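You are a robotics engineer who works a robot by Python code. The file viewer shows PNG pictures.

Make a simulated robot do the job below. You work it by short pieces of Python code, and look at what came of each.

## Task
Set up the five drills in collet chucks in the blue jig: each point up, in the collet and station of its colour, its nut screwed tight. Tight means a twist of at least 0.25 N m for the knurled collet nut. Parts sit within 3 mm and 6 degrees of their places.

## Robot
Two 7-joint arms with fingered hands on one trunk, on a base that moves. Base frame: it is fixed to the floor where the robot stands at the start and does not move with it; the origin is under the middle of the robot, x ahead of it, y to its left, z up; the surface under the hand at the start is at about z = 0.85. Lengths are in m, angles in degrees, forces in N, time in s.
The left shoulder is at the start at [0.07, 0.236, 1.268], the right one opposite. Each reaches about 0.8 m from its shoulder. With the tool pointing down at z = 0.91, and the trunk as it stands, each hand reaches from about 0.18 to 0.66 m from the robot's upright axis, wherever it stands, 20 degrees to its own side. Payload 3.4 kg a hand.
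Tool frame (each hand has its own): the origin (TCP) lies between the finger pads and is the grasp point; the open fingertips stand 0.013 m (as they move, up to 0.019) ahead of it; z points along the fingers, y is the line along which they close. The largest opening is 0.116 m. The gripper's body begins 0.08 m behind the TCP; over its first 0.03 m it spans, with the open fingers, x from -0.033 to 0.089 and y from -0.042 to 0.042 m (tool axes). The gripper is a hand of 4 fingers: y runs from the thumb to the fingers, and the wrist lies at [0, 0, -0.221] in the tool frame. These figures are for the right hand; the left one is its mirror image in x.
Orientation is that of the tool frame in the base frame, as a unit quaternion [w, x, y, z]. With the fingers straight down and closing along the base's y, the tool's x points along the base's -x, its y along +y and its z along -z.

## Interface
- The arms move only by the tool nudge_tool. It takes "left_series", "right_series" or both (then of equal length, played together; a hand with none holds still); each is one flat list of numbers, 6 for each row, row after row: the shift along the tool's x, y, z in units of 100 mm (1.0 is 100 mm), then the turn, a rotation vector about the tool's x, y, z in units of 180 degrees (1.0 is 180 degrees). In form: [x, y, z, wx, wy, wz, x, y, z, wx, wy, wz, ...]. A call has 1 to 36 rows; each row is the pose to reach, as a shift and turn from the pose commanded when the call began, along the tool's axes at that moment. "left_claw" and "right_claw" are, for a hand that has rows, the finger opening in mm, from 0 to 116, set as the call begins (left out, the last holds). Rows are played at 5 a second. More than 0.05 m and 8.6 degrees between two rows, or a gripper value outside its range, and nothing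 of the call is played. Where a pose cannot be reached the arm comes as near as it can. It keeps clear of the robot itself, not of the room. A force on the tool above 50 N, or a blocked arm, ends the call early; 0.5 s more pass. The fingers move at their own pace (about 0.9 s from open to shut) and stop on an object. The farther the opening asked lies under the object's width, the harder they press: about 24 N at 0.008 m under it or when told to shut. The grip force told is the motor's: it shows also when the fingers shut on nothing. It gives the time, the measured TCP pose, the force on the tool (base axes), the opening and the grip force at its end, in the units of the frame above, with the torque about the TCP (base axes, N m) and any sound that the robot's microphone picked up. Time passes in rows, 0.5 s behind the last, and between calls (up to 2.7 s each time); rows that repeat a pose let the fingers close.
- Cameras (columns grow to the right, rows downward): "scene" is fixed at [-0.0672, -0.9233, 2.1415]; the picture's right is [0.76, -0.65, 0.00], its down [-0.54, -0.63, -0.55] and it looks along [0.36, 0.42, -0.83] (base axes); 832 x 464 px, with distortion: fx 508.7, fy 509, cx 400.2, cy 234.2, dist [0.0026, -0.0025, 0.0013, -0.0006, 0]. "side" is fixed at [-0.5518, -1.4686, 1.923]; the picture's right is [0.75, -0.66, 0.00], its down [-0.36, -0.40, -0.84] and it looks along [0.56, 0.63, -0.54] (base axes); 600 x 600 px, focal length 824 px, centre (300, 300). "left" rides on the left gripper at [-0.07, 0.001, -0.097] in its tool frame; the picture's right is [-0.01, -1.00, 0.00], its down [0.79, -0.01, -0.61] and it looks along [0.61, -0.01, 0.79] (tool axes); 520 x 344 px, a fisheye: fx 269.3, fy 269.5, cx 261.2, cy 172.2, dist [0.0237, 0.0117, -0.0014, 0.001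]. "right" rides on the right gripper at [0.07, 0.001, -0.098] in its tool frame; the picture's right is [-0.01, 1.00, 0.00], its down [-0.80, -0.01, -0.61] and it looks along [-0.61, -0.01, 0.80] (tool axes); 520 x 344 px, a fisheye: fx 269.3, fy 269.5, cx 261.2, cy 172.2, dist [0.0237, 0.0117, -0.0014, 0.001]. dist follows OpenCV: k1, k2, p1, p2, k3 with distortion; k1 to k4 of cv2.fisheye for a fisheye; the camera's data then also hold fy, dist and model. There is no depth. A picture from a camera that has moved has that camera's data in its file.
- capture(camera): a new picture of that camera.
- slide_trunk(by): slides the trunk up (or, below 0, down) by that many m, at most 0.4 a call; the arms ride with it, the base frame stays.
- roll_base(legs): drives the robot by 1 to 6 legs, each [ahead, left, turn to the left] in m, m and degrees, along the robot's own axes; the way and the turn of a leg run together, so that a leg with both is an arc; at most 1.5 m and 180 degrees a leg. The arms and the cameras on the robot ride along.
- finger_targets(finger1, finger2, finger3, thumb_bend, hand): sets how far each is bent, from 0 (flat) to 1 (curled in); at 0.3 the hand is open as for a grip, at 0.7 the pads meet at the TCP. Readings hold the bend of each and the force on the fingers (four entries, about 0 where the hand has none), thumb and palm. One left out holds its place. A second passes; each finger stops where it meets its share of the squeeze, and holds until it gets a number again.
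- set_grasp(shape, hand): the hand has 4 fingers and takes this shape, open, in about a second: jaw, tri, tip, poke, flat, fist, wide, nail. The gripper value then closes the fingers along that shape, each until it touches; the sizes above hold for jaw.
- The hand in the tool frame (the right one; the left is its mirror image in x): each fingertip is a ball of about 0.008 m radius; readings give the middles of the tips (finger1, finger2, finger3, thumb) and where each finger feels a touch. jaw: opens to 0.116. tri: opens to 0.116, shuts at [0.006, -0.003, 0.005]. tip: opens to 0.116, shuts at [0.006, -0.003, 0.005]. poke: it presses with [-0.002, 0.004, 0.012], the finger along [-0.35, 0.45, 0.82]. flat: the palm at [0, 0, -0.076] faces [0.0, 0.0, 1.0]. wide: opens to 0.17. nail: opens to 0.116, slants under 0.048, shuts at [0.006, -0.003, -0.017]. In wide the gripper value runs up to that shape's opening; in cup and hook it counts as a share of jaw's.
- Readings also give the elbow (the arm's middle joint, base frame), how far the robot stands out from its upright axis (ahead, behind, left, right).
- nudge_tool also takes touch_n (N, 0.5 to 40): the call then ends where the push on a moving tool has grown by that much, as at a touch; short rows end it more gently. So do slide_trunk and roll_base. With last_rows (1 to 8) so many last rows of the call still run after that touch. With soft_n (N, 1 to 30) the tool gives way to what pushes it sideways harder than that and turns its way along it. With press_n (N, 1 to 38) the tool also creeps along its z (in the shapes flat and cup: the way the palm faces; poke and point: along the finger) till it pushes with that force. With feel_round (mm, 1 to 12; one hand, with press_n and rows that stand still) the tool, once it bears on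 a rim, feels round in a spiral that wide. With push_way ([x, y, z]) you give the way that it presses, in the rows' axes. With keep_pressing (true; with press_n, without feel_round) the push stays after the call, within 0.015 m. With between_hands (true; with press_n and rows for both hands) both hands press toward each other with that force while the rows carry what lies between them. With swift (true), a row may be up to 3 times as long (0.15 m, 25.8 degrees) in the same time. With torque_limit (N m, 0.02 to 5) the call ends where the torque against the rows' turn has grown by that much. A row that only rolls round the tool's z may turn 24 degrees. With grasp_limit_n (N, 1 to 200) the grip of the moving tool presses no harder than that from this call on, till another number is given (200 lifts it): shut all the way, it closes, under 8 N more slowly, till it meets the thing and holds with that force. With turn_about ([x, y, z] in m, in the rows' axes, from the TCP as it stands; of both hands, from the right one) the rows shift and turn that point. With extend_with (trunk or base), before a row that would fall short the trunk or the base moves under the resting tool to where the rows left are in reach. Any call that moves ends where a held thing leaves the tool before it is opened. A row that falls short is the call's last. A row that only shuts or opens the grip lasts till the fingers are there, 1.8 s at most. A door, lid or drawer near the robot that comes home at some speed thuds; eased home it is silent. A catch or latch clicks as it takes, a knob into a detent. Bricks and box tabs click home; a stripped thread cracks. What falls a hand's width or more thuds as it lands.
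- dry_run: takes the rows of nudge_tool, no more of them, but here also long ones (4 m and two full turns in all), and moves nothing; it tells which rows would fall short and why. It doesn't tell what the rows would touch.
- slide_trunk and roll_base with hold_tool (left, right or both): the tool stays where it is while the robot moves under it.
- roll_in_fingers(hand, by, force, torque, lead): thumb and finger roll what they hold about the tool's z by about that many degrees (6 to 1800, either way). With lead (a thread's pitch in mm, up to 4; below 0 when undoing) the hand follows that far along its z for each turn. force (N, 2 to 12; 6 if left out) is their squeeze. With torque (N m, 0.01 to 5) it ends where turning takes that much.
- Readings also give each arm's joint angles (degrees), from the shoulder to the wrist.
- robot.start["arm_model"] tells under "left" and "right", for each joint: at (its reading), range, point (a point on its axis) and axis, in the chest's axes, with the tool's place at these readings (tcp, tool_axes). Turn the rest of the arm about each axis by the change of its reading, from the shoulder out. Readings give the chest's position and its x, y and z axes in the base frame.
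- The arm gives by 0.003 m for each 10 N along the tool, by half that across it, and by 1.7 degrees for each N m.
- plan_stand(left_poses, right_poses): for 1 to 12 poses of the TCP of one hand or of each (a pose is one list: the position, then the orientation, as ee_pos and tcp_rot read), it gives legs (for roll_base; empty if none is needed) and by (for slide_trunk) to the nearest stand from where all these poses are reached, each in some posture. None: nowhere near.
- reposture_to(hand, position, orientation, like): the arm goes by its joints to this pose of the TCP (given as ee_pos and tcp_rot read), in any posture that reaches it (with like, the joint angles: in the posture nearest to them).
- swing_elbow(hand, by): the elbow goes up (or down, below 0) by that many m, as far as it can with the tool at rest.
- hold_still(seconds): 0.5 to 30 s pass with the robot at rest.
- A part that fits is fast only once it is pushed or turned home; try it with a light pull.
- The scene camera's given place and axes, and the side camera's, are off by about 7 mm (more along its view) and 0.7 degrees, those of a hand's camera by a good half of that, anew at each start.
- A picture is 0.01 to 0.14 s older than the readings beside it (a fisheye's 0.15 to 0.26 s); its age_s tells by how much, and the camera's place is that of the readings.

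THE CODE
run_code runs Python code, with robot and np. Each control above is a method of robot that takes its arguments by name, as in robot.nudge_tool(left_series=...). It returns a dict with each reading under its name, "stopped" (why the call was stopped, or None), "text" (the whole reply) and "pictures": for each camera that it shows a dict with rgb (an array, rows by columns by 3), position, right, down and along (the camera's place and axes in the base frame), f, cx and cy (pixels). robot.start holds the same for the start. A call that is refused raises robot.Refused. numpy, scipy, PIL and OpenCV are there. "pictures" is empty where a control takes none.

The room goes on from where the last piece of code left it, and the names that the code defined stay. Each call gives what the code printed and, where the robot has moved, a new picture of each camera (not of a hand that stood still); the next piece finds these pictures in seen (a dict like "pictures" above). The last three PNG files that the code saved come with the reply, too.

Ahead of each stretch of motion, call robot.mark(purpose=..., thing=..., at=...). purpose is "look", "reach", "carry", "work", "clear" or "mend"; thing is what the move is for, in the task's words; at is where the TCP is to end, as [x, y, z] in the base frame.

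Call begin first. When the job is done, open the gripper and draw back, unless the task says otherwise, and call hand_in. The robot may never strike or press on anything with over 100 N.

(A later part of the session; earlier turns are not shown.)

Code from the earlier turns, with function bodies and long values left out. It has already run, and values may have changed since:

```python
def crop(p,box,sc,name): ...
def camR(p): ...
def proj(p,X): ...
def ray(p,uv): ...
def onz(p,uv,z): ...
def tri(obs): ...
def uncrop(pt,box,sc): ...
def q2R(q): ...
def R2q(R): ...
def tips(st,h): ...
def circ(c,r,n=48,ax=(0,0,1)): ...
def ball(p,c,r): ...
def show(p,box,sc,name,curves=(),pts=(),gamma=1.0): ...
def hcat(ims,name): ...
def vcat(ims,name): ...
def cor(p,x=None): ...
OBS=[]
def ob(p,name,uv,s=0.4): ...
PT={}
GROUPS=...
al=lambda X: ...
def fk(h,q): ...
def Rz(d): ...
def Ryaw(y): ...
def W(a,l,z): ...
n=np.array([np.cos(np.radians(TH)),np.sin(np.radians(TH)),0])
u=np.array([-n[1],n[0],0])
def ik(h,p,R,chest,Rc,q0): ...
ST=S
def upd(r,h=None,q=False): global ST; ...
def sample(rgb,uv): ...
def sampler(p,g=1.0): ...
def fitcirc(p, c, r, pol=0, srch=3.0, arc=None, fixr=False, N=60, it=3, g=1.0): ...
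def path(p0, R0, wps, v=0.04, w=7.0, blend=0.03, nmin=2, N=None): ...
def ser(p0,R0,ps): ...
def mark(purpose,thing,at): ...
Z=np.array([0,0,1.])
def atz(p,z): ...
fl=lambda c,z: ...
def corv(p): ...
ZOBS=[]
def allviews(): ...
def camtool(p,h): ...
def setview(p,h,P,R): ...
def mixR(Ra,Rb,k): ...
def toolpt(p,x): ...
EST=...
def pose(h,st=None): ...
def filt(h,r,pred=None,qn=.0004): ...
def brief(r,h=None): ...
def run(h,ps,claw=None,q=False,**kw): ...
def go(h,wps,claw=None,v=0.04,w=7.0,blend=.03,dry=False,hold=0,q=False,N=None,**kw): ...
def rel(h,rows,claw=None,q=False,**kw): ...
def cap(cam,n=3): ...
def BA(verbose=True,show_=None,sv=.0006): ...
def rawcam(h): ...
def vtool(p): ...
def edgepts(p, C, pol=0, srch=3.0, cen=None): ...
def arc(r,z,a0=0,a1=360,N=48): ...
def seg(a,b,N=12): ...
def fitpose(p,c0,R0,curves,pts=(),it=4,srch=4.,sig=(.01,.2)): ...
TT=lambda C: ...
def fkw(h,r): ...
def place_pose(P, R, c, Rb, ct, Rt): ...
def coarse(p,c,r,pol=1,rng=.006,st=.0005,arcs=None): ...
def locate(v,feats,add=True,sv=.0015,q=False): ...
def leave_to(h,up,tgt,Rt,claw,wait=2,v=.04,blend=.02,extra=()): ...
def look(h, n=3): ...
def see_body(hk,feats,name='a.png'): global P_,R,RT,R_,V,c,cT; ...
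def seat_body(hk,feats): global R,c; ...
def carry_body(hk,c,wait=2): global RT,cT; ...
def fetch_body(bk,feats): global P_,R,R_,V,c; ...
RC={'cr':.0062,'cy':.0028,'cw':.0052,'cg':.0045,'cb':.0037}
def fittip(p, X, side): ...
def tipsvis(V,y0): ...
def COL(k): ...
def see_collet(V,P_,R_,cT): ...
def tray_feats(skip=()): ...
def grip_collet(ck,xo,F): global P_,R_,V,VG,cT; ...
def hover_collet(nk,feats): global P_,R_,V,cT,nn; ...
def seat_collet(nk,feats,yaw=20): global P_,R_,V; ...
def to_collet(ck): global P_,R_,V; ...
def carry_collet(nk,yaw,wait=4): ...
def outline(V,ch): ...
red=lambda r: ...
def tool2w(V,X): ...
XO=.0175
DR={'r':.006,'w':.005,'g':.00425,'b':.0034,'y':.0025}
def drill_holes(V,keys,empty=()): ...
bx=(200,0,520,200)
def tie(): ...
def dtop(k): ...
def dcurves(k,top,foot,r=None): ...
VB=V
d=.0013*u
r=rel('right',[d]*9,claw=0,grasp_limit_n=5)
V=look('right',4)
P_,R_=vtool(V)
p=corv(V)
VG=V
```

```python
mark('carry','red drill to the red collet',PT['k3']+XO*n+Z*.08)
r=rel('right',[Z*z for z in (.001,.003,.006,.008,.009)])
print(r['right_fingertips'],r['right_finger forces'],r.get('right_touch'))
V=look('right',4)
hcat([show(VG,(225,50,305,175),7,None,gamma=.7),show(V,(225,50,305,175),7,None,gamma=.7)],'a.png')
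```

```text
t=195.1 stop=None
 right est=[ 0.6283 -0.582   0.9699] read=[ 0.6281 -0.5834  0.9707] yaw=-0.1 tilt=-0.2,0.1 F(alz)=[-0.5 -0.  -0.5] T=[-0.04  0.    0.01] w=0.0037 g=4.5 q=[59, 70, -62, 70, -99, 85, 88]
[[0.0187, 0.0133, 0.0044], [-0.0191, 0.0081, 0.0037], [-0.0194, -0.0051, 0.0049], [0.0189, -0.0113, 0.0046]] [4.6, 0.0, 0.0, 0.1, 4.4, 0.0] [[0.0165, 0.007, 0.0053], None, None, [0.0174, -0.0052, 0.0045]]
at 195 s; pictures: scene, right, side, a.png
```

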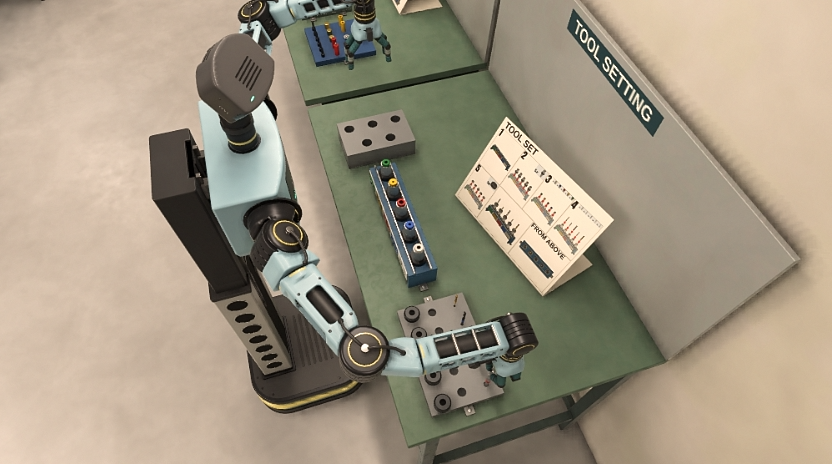

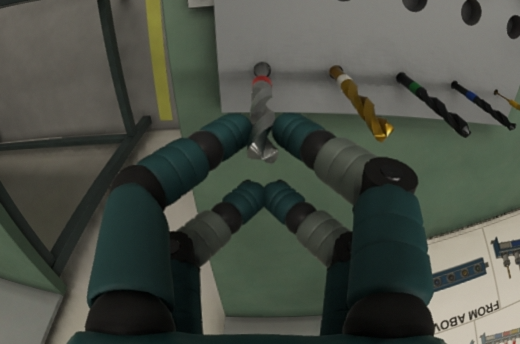

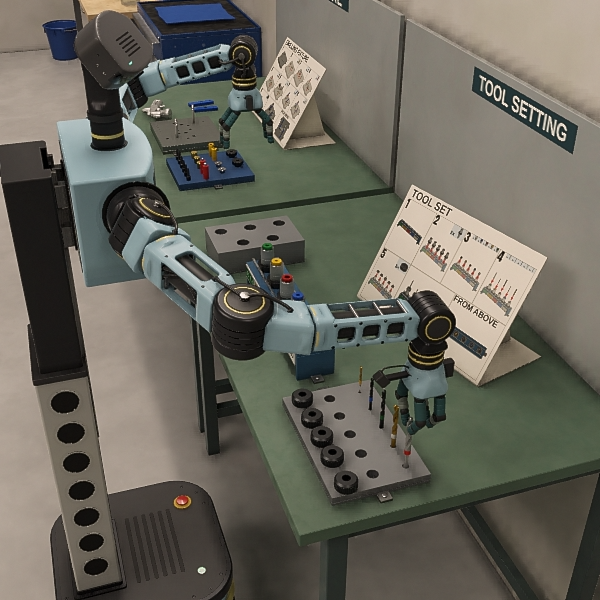

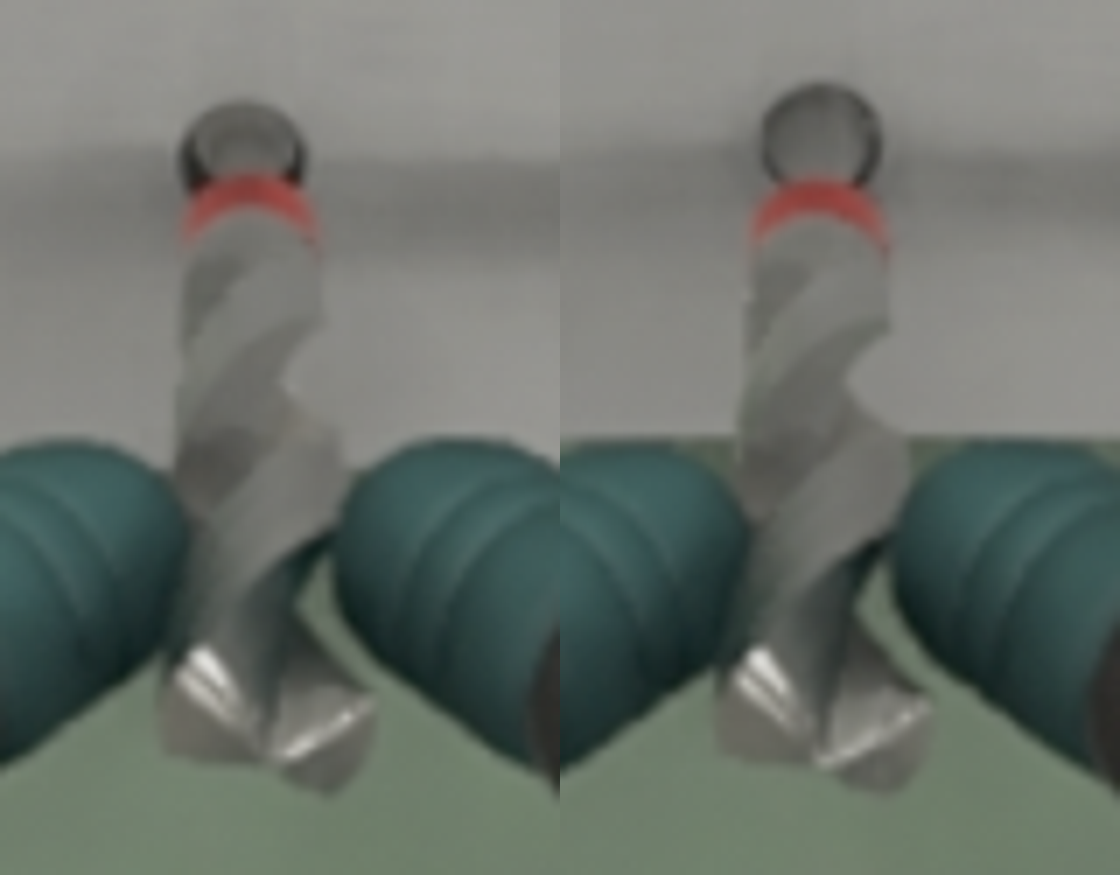

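```python
FOOT={}
FOOT['r']=np.array([.016,.001,.9605-.854])
def carry_drill(k,kk,yaw,via=None,gap=.014,dry=False,wait=0):
    p0,R0=pose('right'); Rt=Ryaw(yaw); tg=PT[kk]+Z*gap-Rt@FOOT[k]
    wps=[(atz(p0,tg[2]+.008),R0)]+([(W(a,l,tg[2]+.008),Rt) for a,l in via] if via else [])+[(tg,Rt)]
    if dry: return go('right',wps+[(tg-Z*.045,Rt)],dry=True,blend=.035)
    run('right',[(p0,R0)]*wait+path(p0,R0,wps,v=.032,blend=.035))
    print(ST['right_fingertips'],ST['right_finger forces'],ST.get('right_touch'))
carry_drill('r','k3',20,dry=True)
```

```text
22 rows: every row is in reach
at 195 s; pictures: scene, side
```

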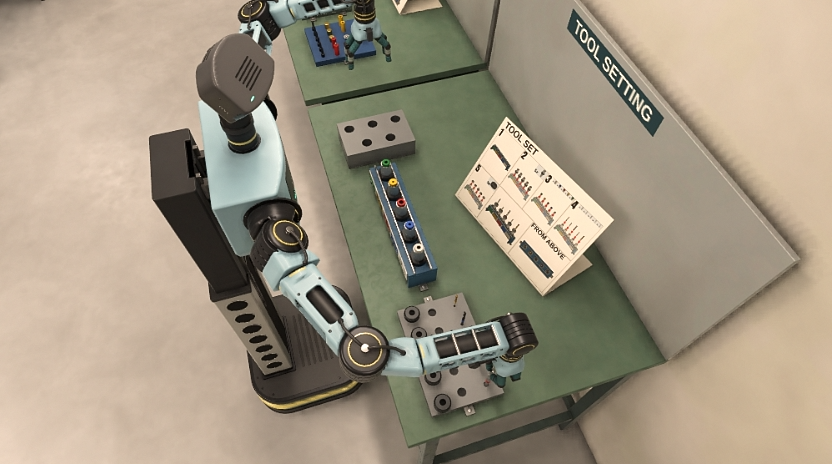

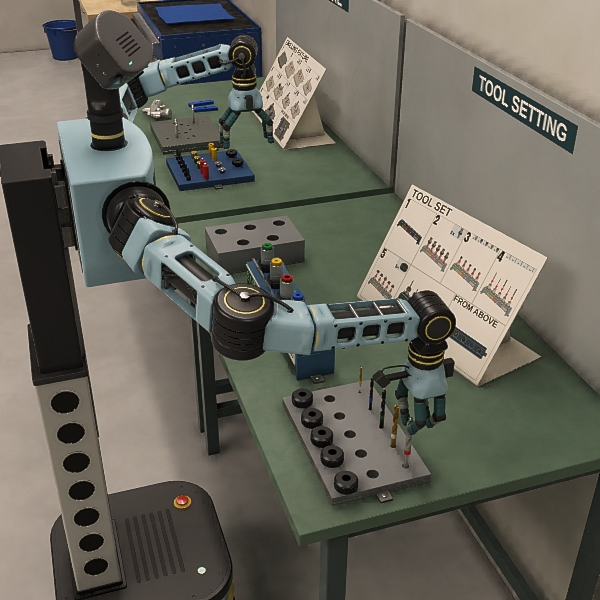

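```python
VG2=V
carry_drill('r','k3',20)
KC={1:'cg',2:'cy',3:'cr',4:'cb',5:'cw'}
def jig_feats(V,ids,q=False):
    p=cor(V)
    for i in ids:
        k='k%d'%i; uv=proj(p,PT[k])[0]
        if not(12<uv[0]<508 and 12<uv[1]<330): continue
        d=PT[k]-p['position']; az=np.degrees(np.arctan2(d@u,d@n)); ar=(az-80,az+80)
        c0=coarse(p,PT[k],RC[KC[i]],rng=.005); c,r_,e,m=fitcirc(p,c0,RC[KC[i]],pol=1,srch=1.5)
        c2,r2,e2,m2=fitcirc(p,c,.012,pol=0,srch=1.5,arc=ar,fixr=True)
        good=e<.3 and m>45 and np.linalg.norm(c-c2)<.0012
        if not q: print(' ',k,(al(c-PT[k])[0]*1000).round(1),round(r_,4),round(e,2),m,'outer',(al(c2-c)[0]*1000).round(1),good)
        if good: ob(V,k,proj(p,c)[0],.3)
    tie(); BA(False,sv=.001); P_,R_=vtool(V); EST['right']=[P_,R_,.0006**2]; return P_,R_
V=look('right',5); P_,R_=jig_feats(V,[1,2,4,5]); p=corv(V); print(al(P_))
VL=cap('left',4); s_=cap('side',4)
ft=P_+R_@FOOT['r']; tp=ft+Z*.1185
cv=dcurves('r',tp,ft)+[circ(PT['k3'],.012),circ(PT['k3'],.0062)]
hcat([show(VG2,(225,40,305,175),7,None,gamma=.7),show(p,(225,40,305,175),7,None,cv,gamma=.6)],'a.png')
hcat([show(cor(s_),(255,215,325,305),9,None,cv,gamma=.7),show(cor(VL),(215,270,285,344),10,None,cv,gamma=.7)],'b.png')
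```

```text
t=200.8 stop=None
 right est=[ 0.5657 -0.0533  1.1049] read=[ 0.5648 -0.0522  1.1039] yaw=19.9 tilt=0.0,-0.0 F(alz)=[ 0.7 -0.3 -0.8] T=[ 0.02 -0.04 -0.01] w=0.0031 g=4.7 q=[88, 16, -78, 98, -90, 101, 151]
[[0.0186, 0.012, 0.0049], [-0.0191, 0.0081, 0.0037], [-0.0185, -0.0038, 0.0047], [0.0189, -0.0113, 0.0046]] [5.0, 0.0, 0.0, 0.0, 5.1, 0.0] [[0.0163, 0.007, 0.0049], None, None, [0.0168, -0.0043, 0.0052]]
  k1 [1.  1.5 0. ] 0.0044 0.11 60 outer [0.1 0.4 0. ] True
  k2 [-0.2  1.   0. ] 0.0029 0.1 60 outer [0.4 0.1 0. ] True
  k4 [0.6 0.5 0. ] 0.0044 0.11 60 outer [-0.7 -1.1  0. ] False
  k5 [ 0.9 -0.8  0. ] 0.0057 0.18 60 outer [0.  0.4 0. ] True
[[ 0.5652 -0.0524  1.105 ]]
at 201 s; pictures: scene, right, side, a.png, b.png
```

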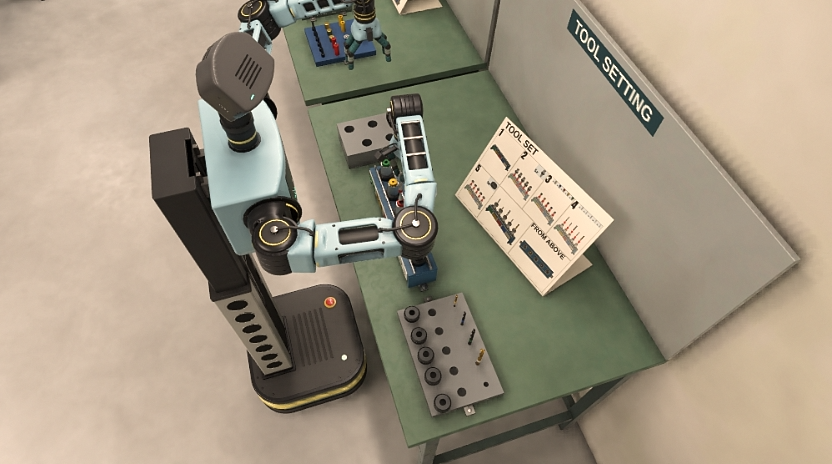

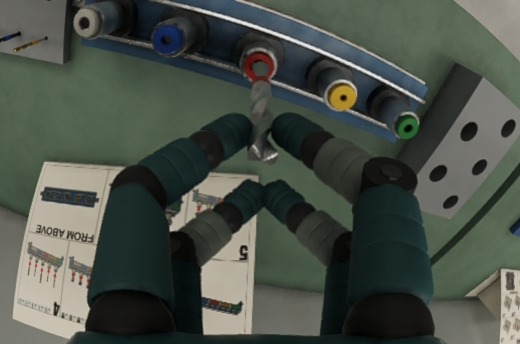

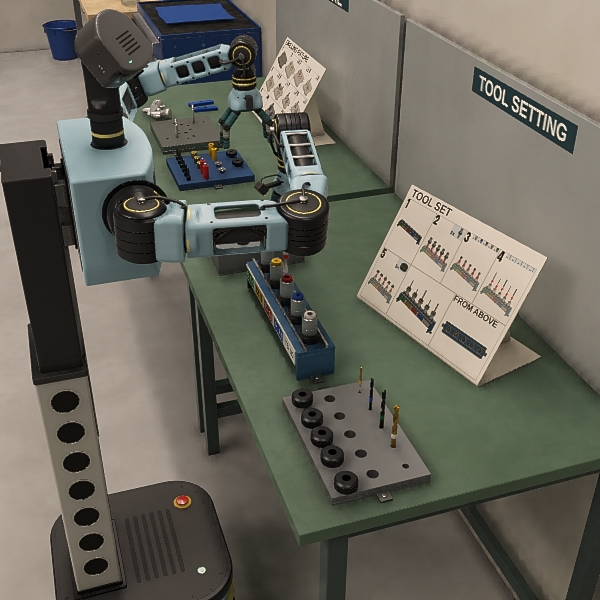

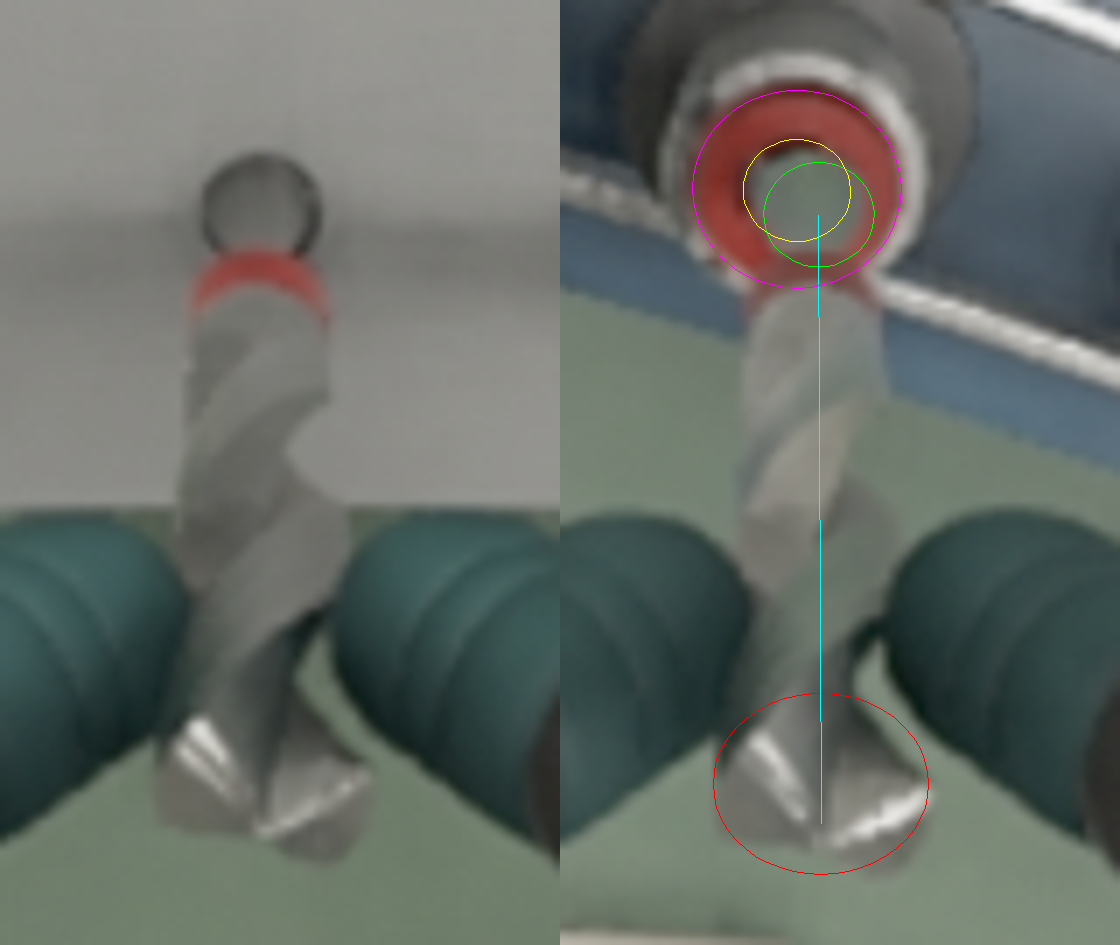

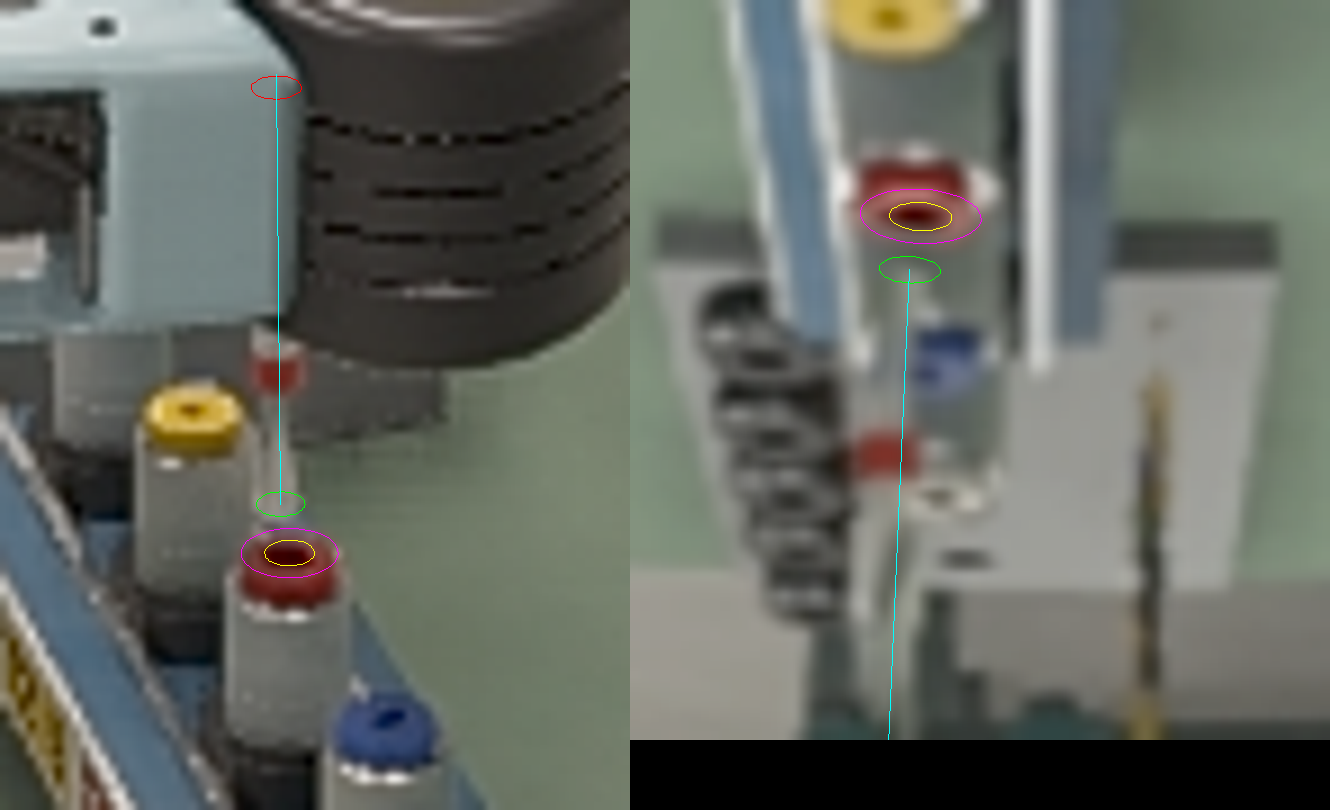

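```python
def foot_from_px(V,P_,R_,k,uv_edge):
    # uv_edge: pixel of the foot's nearest edge point; height known from the grasp
    p=corv(V); z=(P_+R_@FOOT[k])[2]; X=onz(p,uv_edge,z)[0]; d=atz(X-p['position'],0); d/=np.linalg.norm(d); return X+d*DR[k]
def fit_foot(V,P_,R_,k,f0=None,srch=2.):
    p=corv(V); f0=P_+R_@FOOT[k] if f0 is None else f0; d=p['position']-f0; az=np.degrees(np.arctan2(d@u,d@n))
    c,r_,e,m=fitcirc(p,f0,DR[k],pol=0,srch=srch,arc=(az-85,az+85),fixr=True,it=2,g=.7); return c,e,m
def show_ins(V,k,kk,ft,name='a.png'):
    p=corv(V); q=proj(p,PT[kk])[0].round().astype(int); bx=(q[0]-28,q[1]-26,q[0]+28,q[1]+40)
    hcat([show(p,bx,12,None,gamma=.6),show(p,bx,12,None,[circ(ft,DR[k]),circ(PT[kk],.012),circ(PT[kk],DR[k]+.0002)],gamma=.6)],name); return bx
ft=foot_from_px(V,P_,R_,'r',uncrop((248,150),(225,40,305,175),7)); f2,e,m=fit_foot(V,P_,R_,'r',ft,1.2); print(R_.T@(ft-P_),R_.T@(f2-P_),e,m,al(ft-PT['k3']))
FOOT['r']=R_.T@((ft+f2)/2-P_)
go('right',[(PT['k3']+Z*.0035-Ryaw(20)@FOOT['r'],Ryaw(20))],N=3)
V=look('right',6); P_,R_=jig_feats(V,[1,2,4,5]); ft,e,m=fit_foot(V,P_,R_,'r'); print('foot',R_.T@(ft-P_),e,m,al(ft-PT['k3'])*1000)
print(show_ins(V,'r','k3',ft))
```

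```text
[ 0.0174 -0.0003  0.1065] [ 0.0173 -0.0001  0.1065] 0.15174648608606478 26 [[-0.0024  0.0005  0.0131]]
t=202.5 stop=None
 right est=[ 0.5679 -0.0534  1.0953] read=[ 0.5685 -0.0545  1.095 ] yaw=20.1 tilt=-0.0,0.0 F(alz)=[ 0.4 -0.2  0. ] T=[ 0.02 -0.05 -0.01] w=0.0031 g=4.8 q=[87, 16, -79, 98, -92, 100, 150]
  k1 [-1.3 -0.8  0. ] 0.0045 0.11 60 outer [0. 0. 0.] True
  k2 [-1.1 -0.8  0. ] 0.0031 0.18 60 outer [ 0.2 -0.4  0. ] True
  k4 [-1.7 -0.9  0. ] 0.0043 0.2 56 outer [-0.8 -0.6  0. ] True
  k5 [-2.1 -0.7  0. ] 0.0054 0.19 60 outer [0.3 0.2 0. ] True
foot [ 0.017  -0.0001  0.1065] 0.1510749134143735 23 [[1.2575 0.1289 3.1259]]
(np.int64(233), np.int64(40), np.int64(289), np.int64(106))
at 202 s; pictures: scene, right, side, a.png
```

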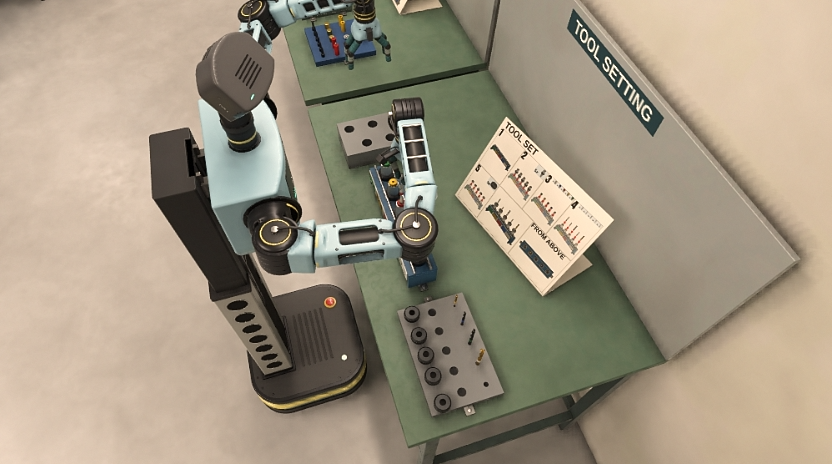

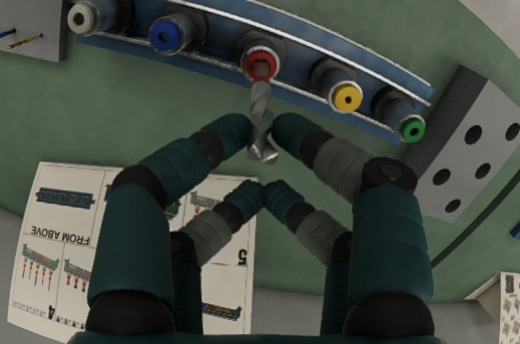

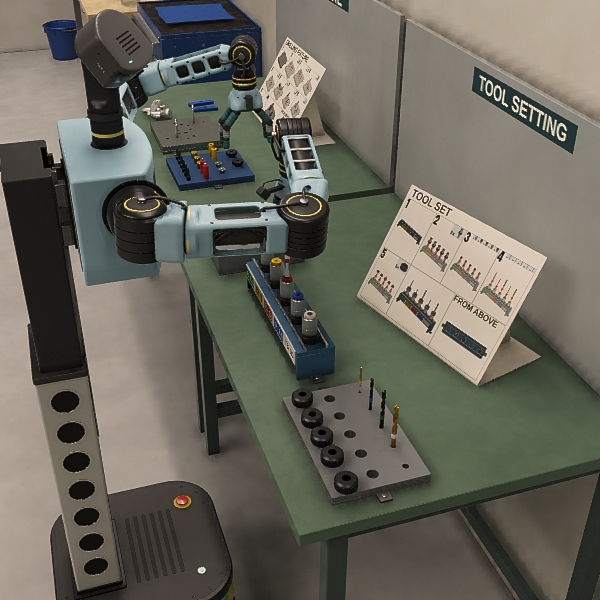

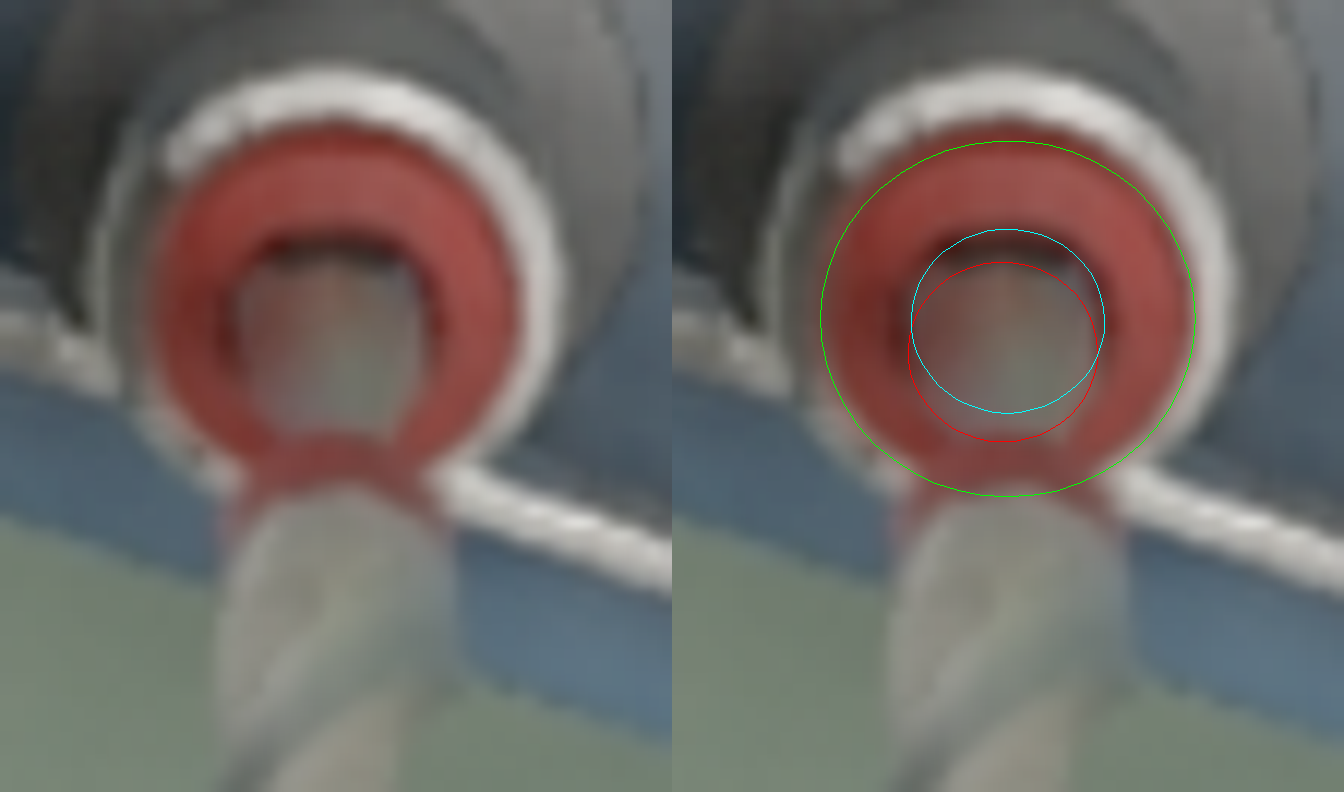

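```python
def insert(k,kk,ft,pinch,depth=.036,tn=3,gain=.9):
    p0,R0=pose('right'); d=atz(PT[kk]-ft,0)*gain; gap=ft[2]-PT[kk][2]
    e=atz(ft-(p0+R0@np.array(pinch)),0)
    rows=[d*.6,d,d-Z*.001]; z=.001
    while z<gap+depth:
        z+=.0015 if z<gap+.003 else .004; rows.append(d-Z*z+e*np.clip((z-gap-.002)/.012,0,1))
    r=rel('right',rows,touch_n=tn); print(r['right_fingertips'],r['right_finger forces'],r.get('right_touch'))
def after_insert(k,kk,ids):
    global V,P_,R_
    V=look('right',4); P_,R_=jig_feats(V,ids,q=True); ft=P_+R_@FOOT[k]; print('foot by the carried offset',al(ft-PT[kk])*1000)
    p=corv(V); hcat([show(VI,(225,40,305,175),7,None,gamma=.6),show(p,(225,40,305,175),7,None,[circ(PT[kk],.012),circ(PT[kk],DR[k])],gamma=.6)],'a.png')
VI=V; FOOT['r']=R_.T@(ft-P_)
insert('r','k3',ft,(.0155,.001,.005)); after_insert('r','k3',[1,2,4,5])
```

```text
t=206.3 stop=stopped in row 16 (right hand): the force on the tool changed by as much as was asked; the commanded pose now lies on the row's line, as far along as the tool got
 right est=[ 0.5671 -0.0562  1.0561] read=[ 0.5671 -0.0562  1.0561] yaw=20.2 tilt=0.0,-0.0 F(alz)=[-0.6 -0.1 -0.9] T=[ 0.01 -0.04 -0.02] w=0.0014 g=5.0 q=[84, 18, -82, 99, -95, 97, 150]
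 extra: {'stopped in row 16 (right hand)': "the force on the tool changed by as much as was asked; the commanded pose now lies on the row's line, as far along as the tool got"}
[[0.0191, 0.0046, 0.0018], [-0.0191, 0.0081, 0.0037], [-0.0185, -0.0038, 0.0047], [0.0192, -0.0063, 0.0024]] [1.3, 0.1, 0.0, 0.0, 0.1, 0.0] [[0.0157, 0.0009, 0.0032], None, None, None]
foot by the carried offset [[ -1.3378  -3.1419 -35.1568]]
at 206 s; pictures: scene, right, side, a.png
```

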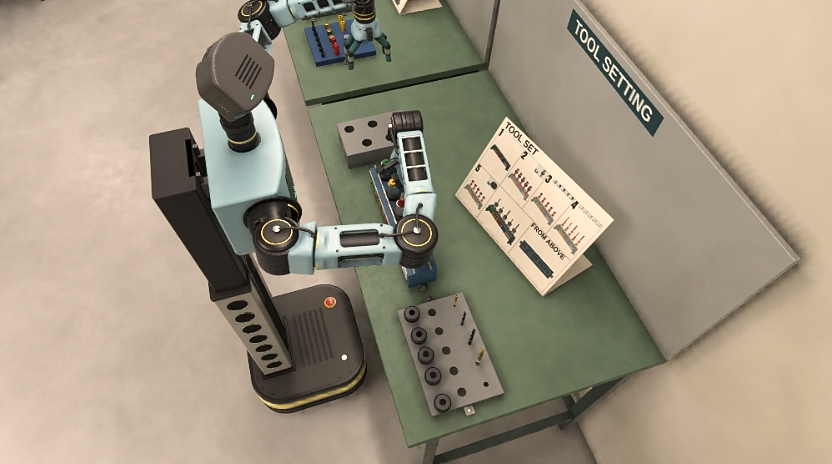

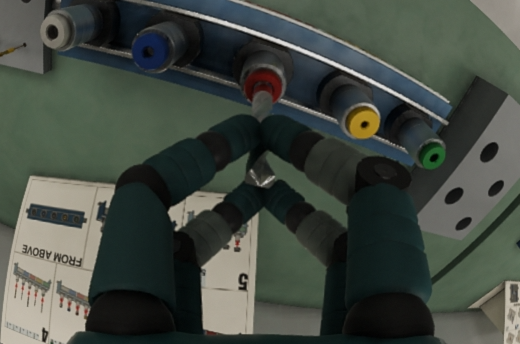

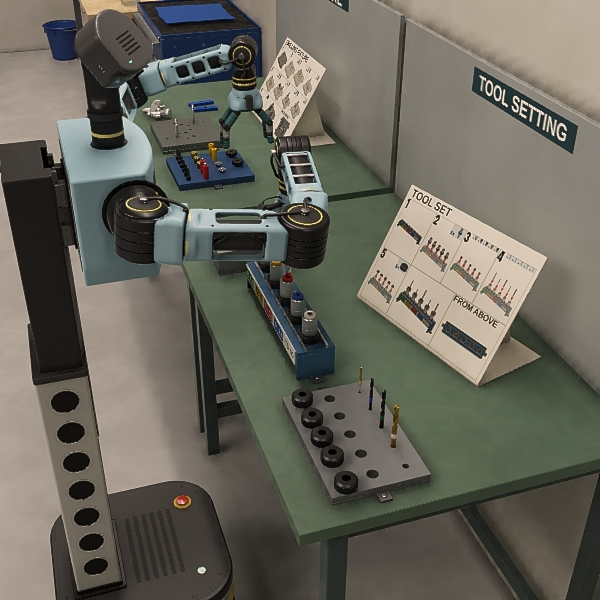

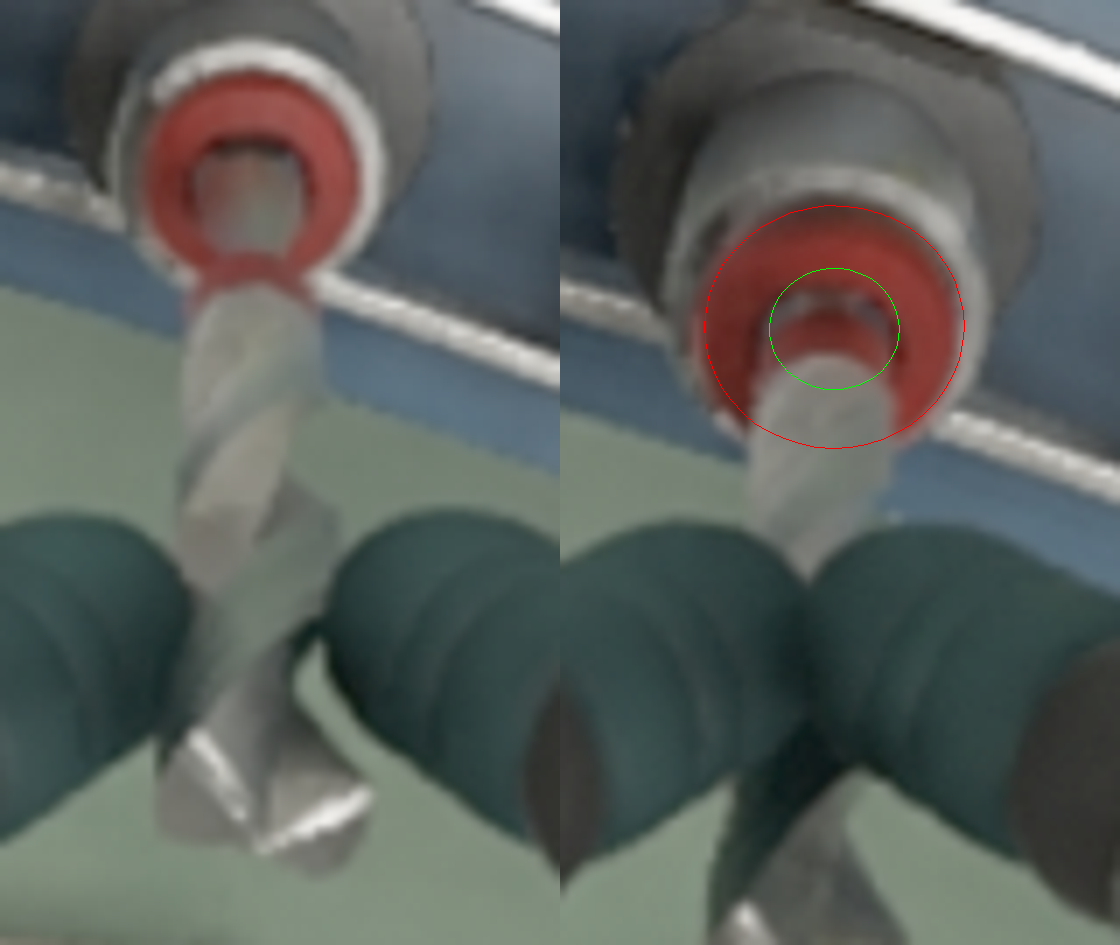

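```python
XO=.0188
def to_drill(k,up,via=(),claw=28,zh=.028):
    global V,P_,R_
    mark('reach','next drill',dtop(k)+XO*n-Z*.010)
    leave_to('right',up,dtop(k)+XO*n+Z*zh,Ryaw(0),claw,wait=2,blend=.025,extra=list(via))
    V=look('right',4); drill_holes(V,'rwgby',EMPTY); BA(False,sv=.001); P_,R_=vtool(V); EST['right']=[P_,R_,.0006**2]
    print('drill top in tool',R_.T@(dtop(k)-P_))
def jig_view(name='c.png'):
    global VL,s_
    VL=cap('left',4); s_=cap('side',4); c_=cap('scene',3)
    cv=[np.array([PT['k%d'%i],PT['k%d'%i]+Z*.09]) for i in range(1,6)]
    hcat([show(cor(s_),(245,200,335,350),6,None,cv,gamma=.7),show(cor(c_),(370,130,440,275),6,None,cv,gamma=.7),show(cor(VL),(215,225,275,344),7.4,None,cv,gamma=.7)],name)
EMPTY='r'
to_drill('w',1.115,via=[(W(.60,-.20,1.10),Ryaw(10))],claw=26)
jig_view()
```

```text
t=211.9 stop=None
 right est=[ 0.6293 -0.5249  0.9937] read=[ 0.6292 -0.5241  0.995 ] yaw=-0.0 tilt=-0.1,0.1 F(alz)=[-0.3  0.3  0.3] T=[-0.01  0.03 -0.01] w=0.0259 g=0.1 q=[76, 72, -81, 82, -94, 85, 100]
 hole r [-0.4 -0.   0. ] 0.4 44
 hole w [0.8 0.2 0. ] 0.2 35
 hole g [0.8 0.5 0. ] 0.2 35
 hole b [1.  0.7 0. ] 0.2 35
 hole y [1.2 0.5 0. ] 0.19 35
drill top in tool [ 0.0175 -0.0001  0.029 ]
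at 212 s; pictures: scene, right, side, c.png
```

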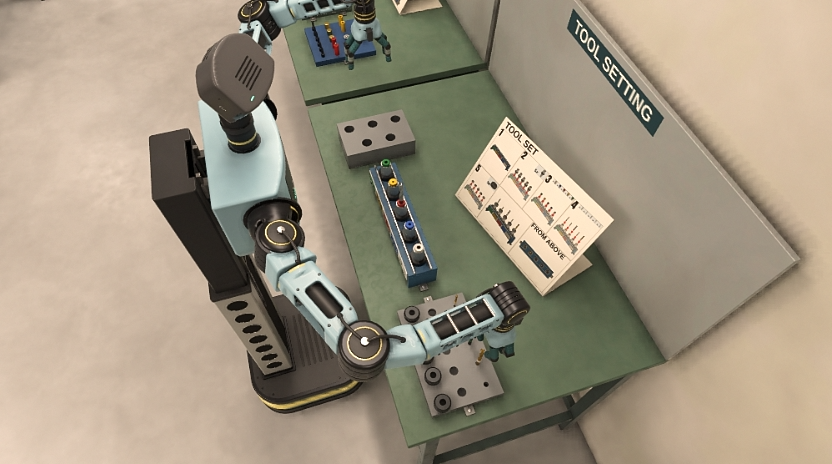

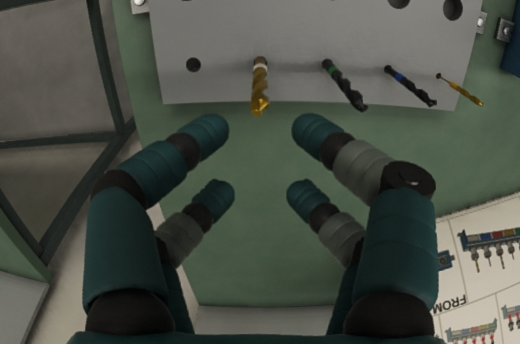

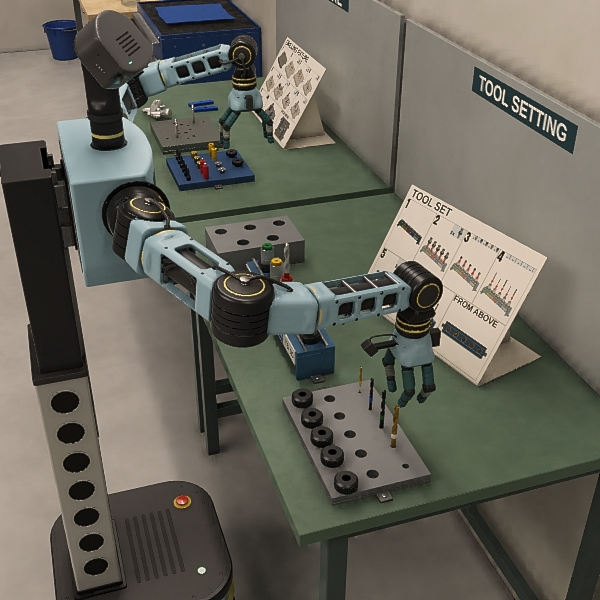

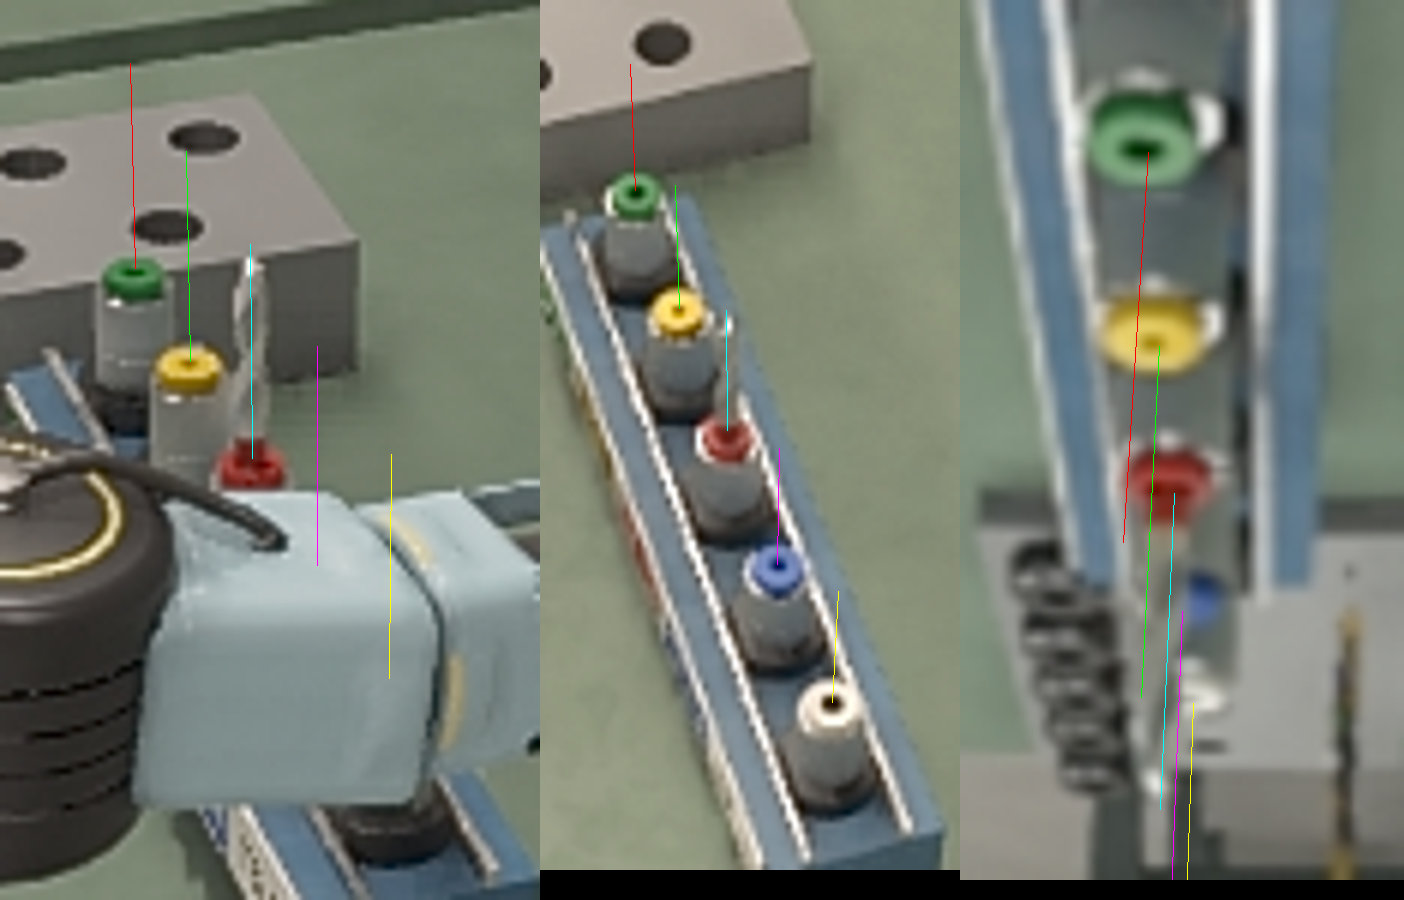

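```python
def down_drill(k,below=.0095,claw=None):
    global V,P_,R_
    go('right',[(dtop(k)+XO*n-Z*below,Ryaw(0))],claw=claw,N=5)
    V=look('right',4); drill_holes(V,[x for x in 'rwgby' if x not in EMPTY]); BA(False,sv=.001); P_,R_=vtool(V); EST['right']=[P_,R_,.0006**2]; p=corv(V)
    print('drill top in tool',R_.T@(dtop(k)-P_))
    show(p,(215,50,335,185),8,'a.png',dcurves(k,dtop(k),PT['db'+k]),gamma=.7)
down_drill('w',claw=22)
```

```text
t=213.3 stop=None
 right est=[ 0.6302 -0.5257  0.955 ] read=[ 0.6316 -0.5258  0.9549] yaw=-0.0 tilt=-0.1,-0.1 F(alz)=[0.2 0.4 0.5] T=[-0.    0.01  0.02] w=0.0205 g=0.0 q=[72, 71, -82, 80, -95, 79, 99]
 hole w [ 0.4 -0.7  0. ] 0.19 35
 hole g [ 0.4 -1.   0. ] 0.24 35
 hole b [ 0.3 -1.4  0. ] 0.25 35
 hole y [ 0.7 -2.   0. ] 0.19 29
drill top in tool [ 0.0194 -0.0005 -0.0083]
at 213 s; pictures: scene, right, side, a.png
```

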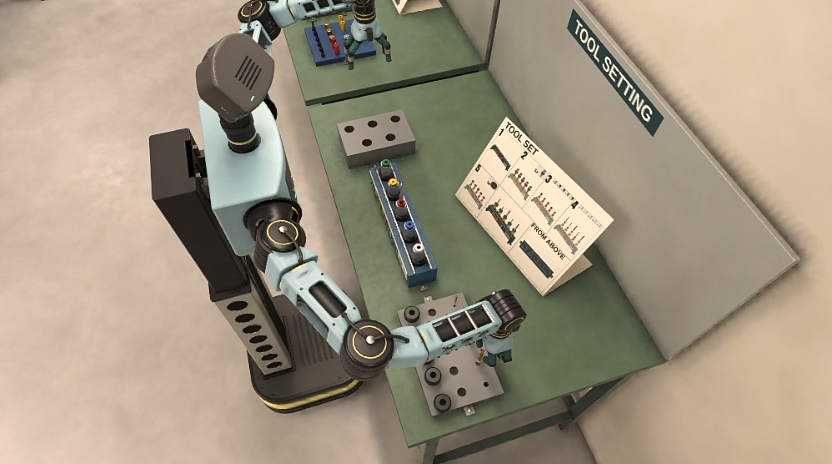

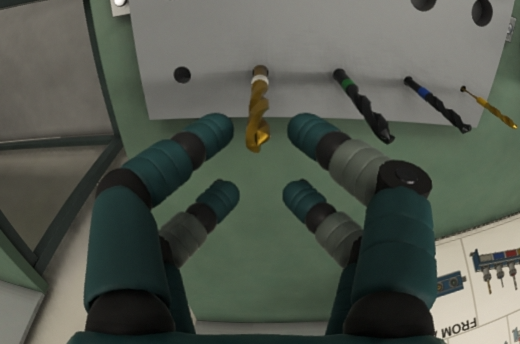

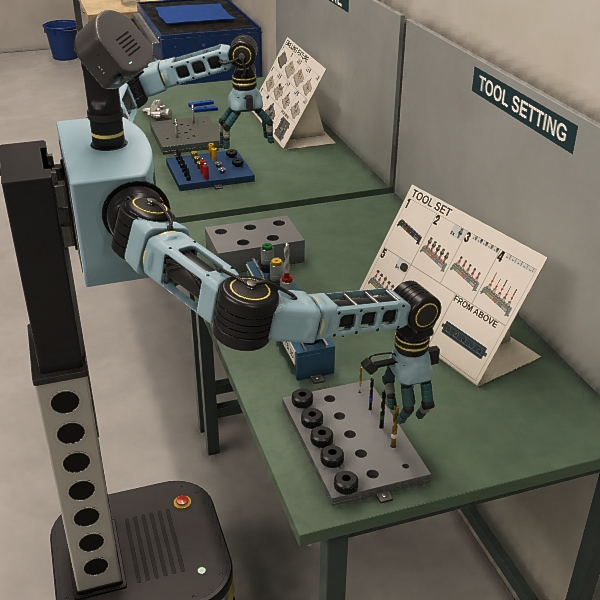

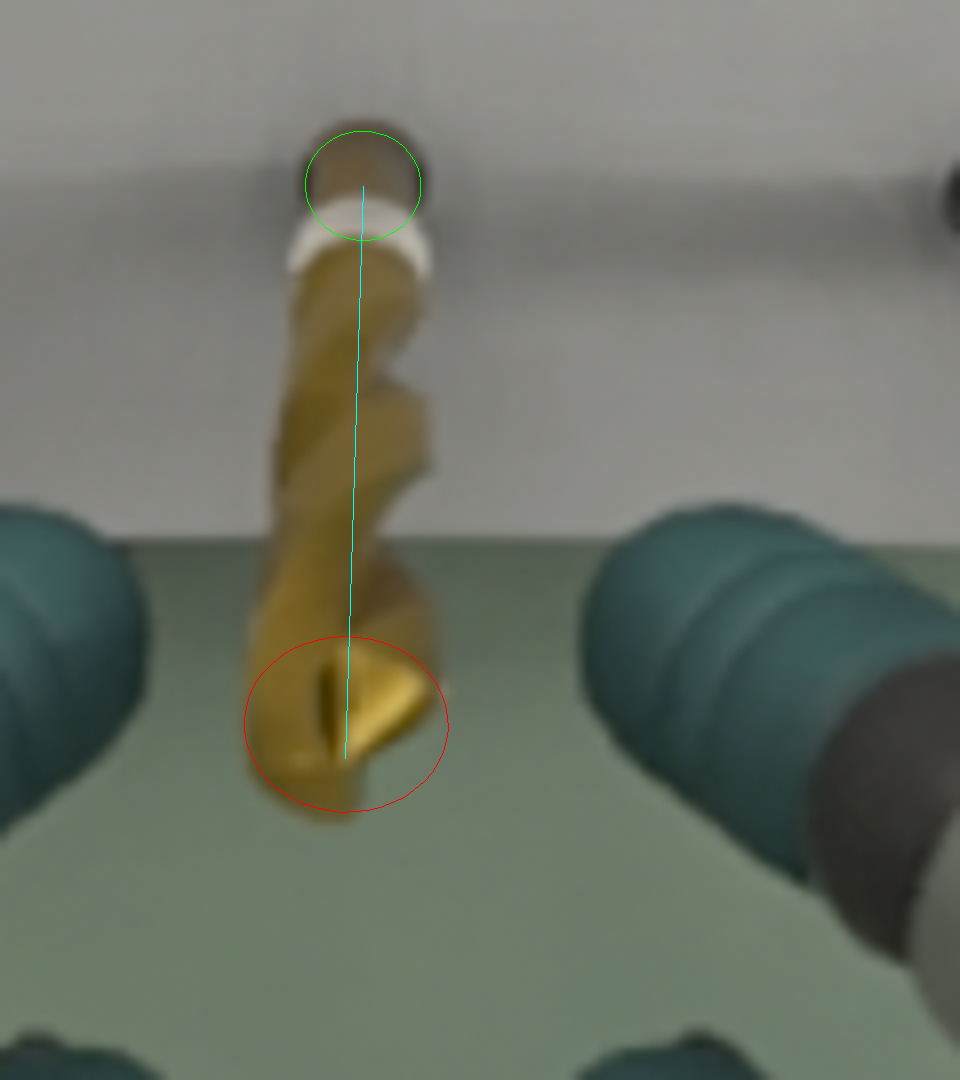

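```python
def pinch_drill(k,F=5,d=(0,0,0),N=8):
    global V,P_,R_,VG,VB
    VB=V
    r=rel('right',[d]*N,claw=0,grasp_limit_n=F)
    print(r['right_fingertips'],r['right_finger forces'],r.get('right_touch'))
    V=look('right',4); drill_holes(V,[x for x in 'rwgby' if x not in EMPTY and x!=k]); BA(False,sv=.001); P_,R_=vtool(V); EST['right']=[P_,R_,.0006**2]; VG=V
    FOOT[k]=R_.T@(atz(PT['db'+k],.854)-P_); print('drill top in tool',R_.T@(dtop(k)-P_),'foot',FOOT[k])
    hcat([show(corv(v),(225,50,305,175),7,None,dcurves(k,dtop(k),PT['db'+k]),gamma=.7) for v in (VB,V)],'a.png')
pinch_drill('w')
```

```text
t=215.6 stop=None
 right est=[ 0.6306 -0.5253  0.9559] read=[ 0.6315 -0.5257  0.9551] yaw=0.1 tilt=-0.2,-0.3 F(alz)m=[-0.2  0.1  0.1] T=[-0.02  0.01  0.01] w=0.0000 g=5.7 q=[72, 71, -82, 80, -95, 79, 99]
[[0.0196, 0.0125, 0.0057], [-0.0188, 0.0072, 0.0041], [-0.0192, -0.0042, 0.0043], [0.0189, -0.0076, 0.0055]] [5.7, 0.0, 0.0, 0.1, 5.7, 0.0] [[0.0202, 0.0069, 0.0049], None, None, [0.0197, -0.0022, 0.005]]
 hole g [0.4 0.2 0. ] 0.21 35
 hole b [0.3 0.5 0. ] 0.21 35
 hole y [0.4 0.8 0. ] 0.11 32
drill top in tool [ 0.0199  0.     -0.0093] foot [0.0202 0.0007 0.1012]
at 216 s; pictures: scene, right, side, a.png
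```

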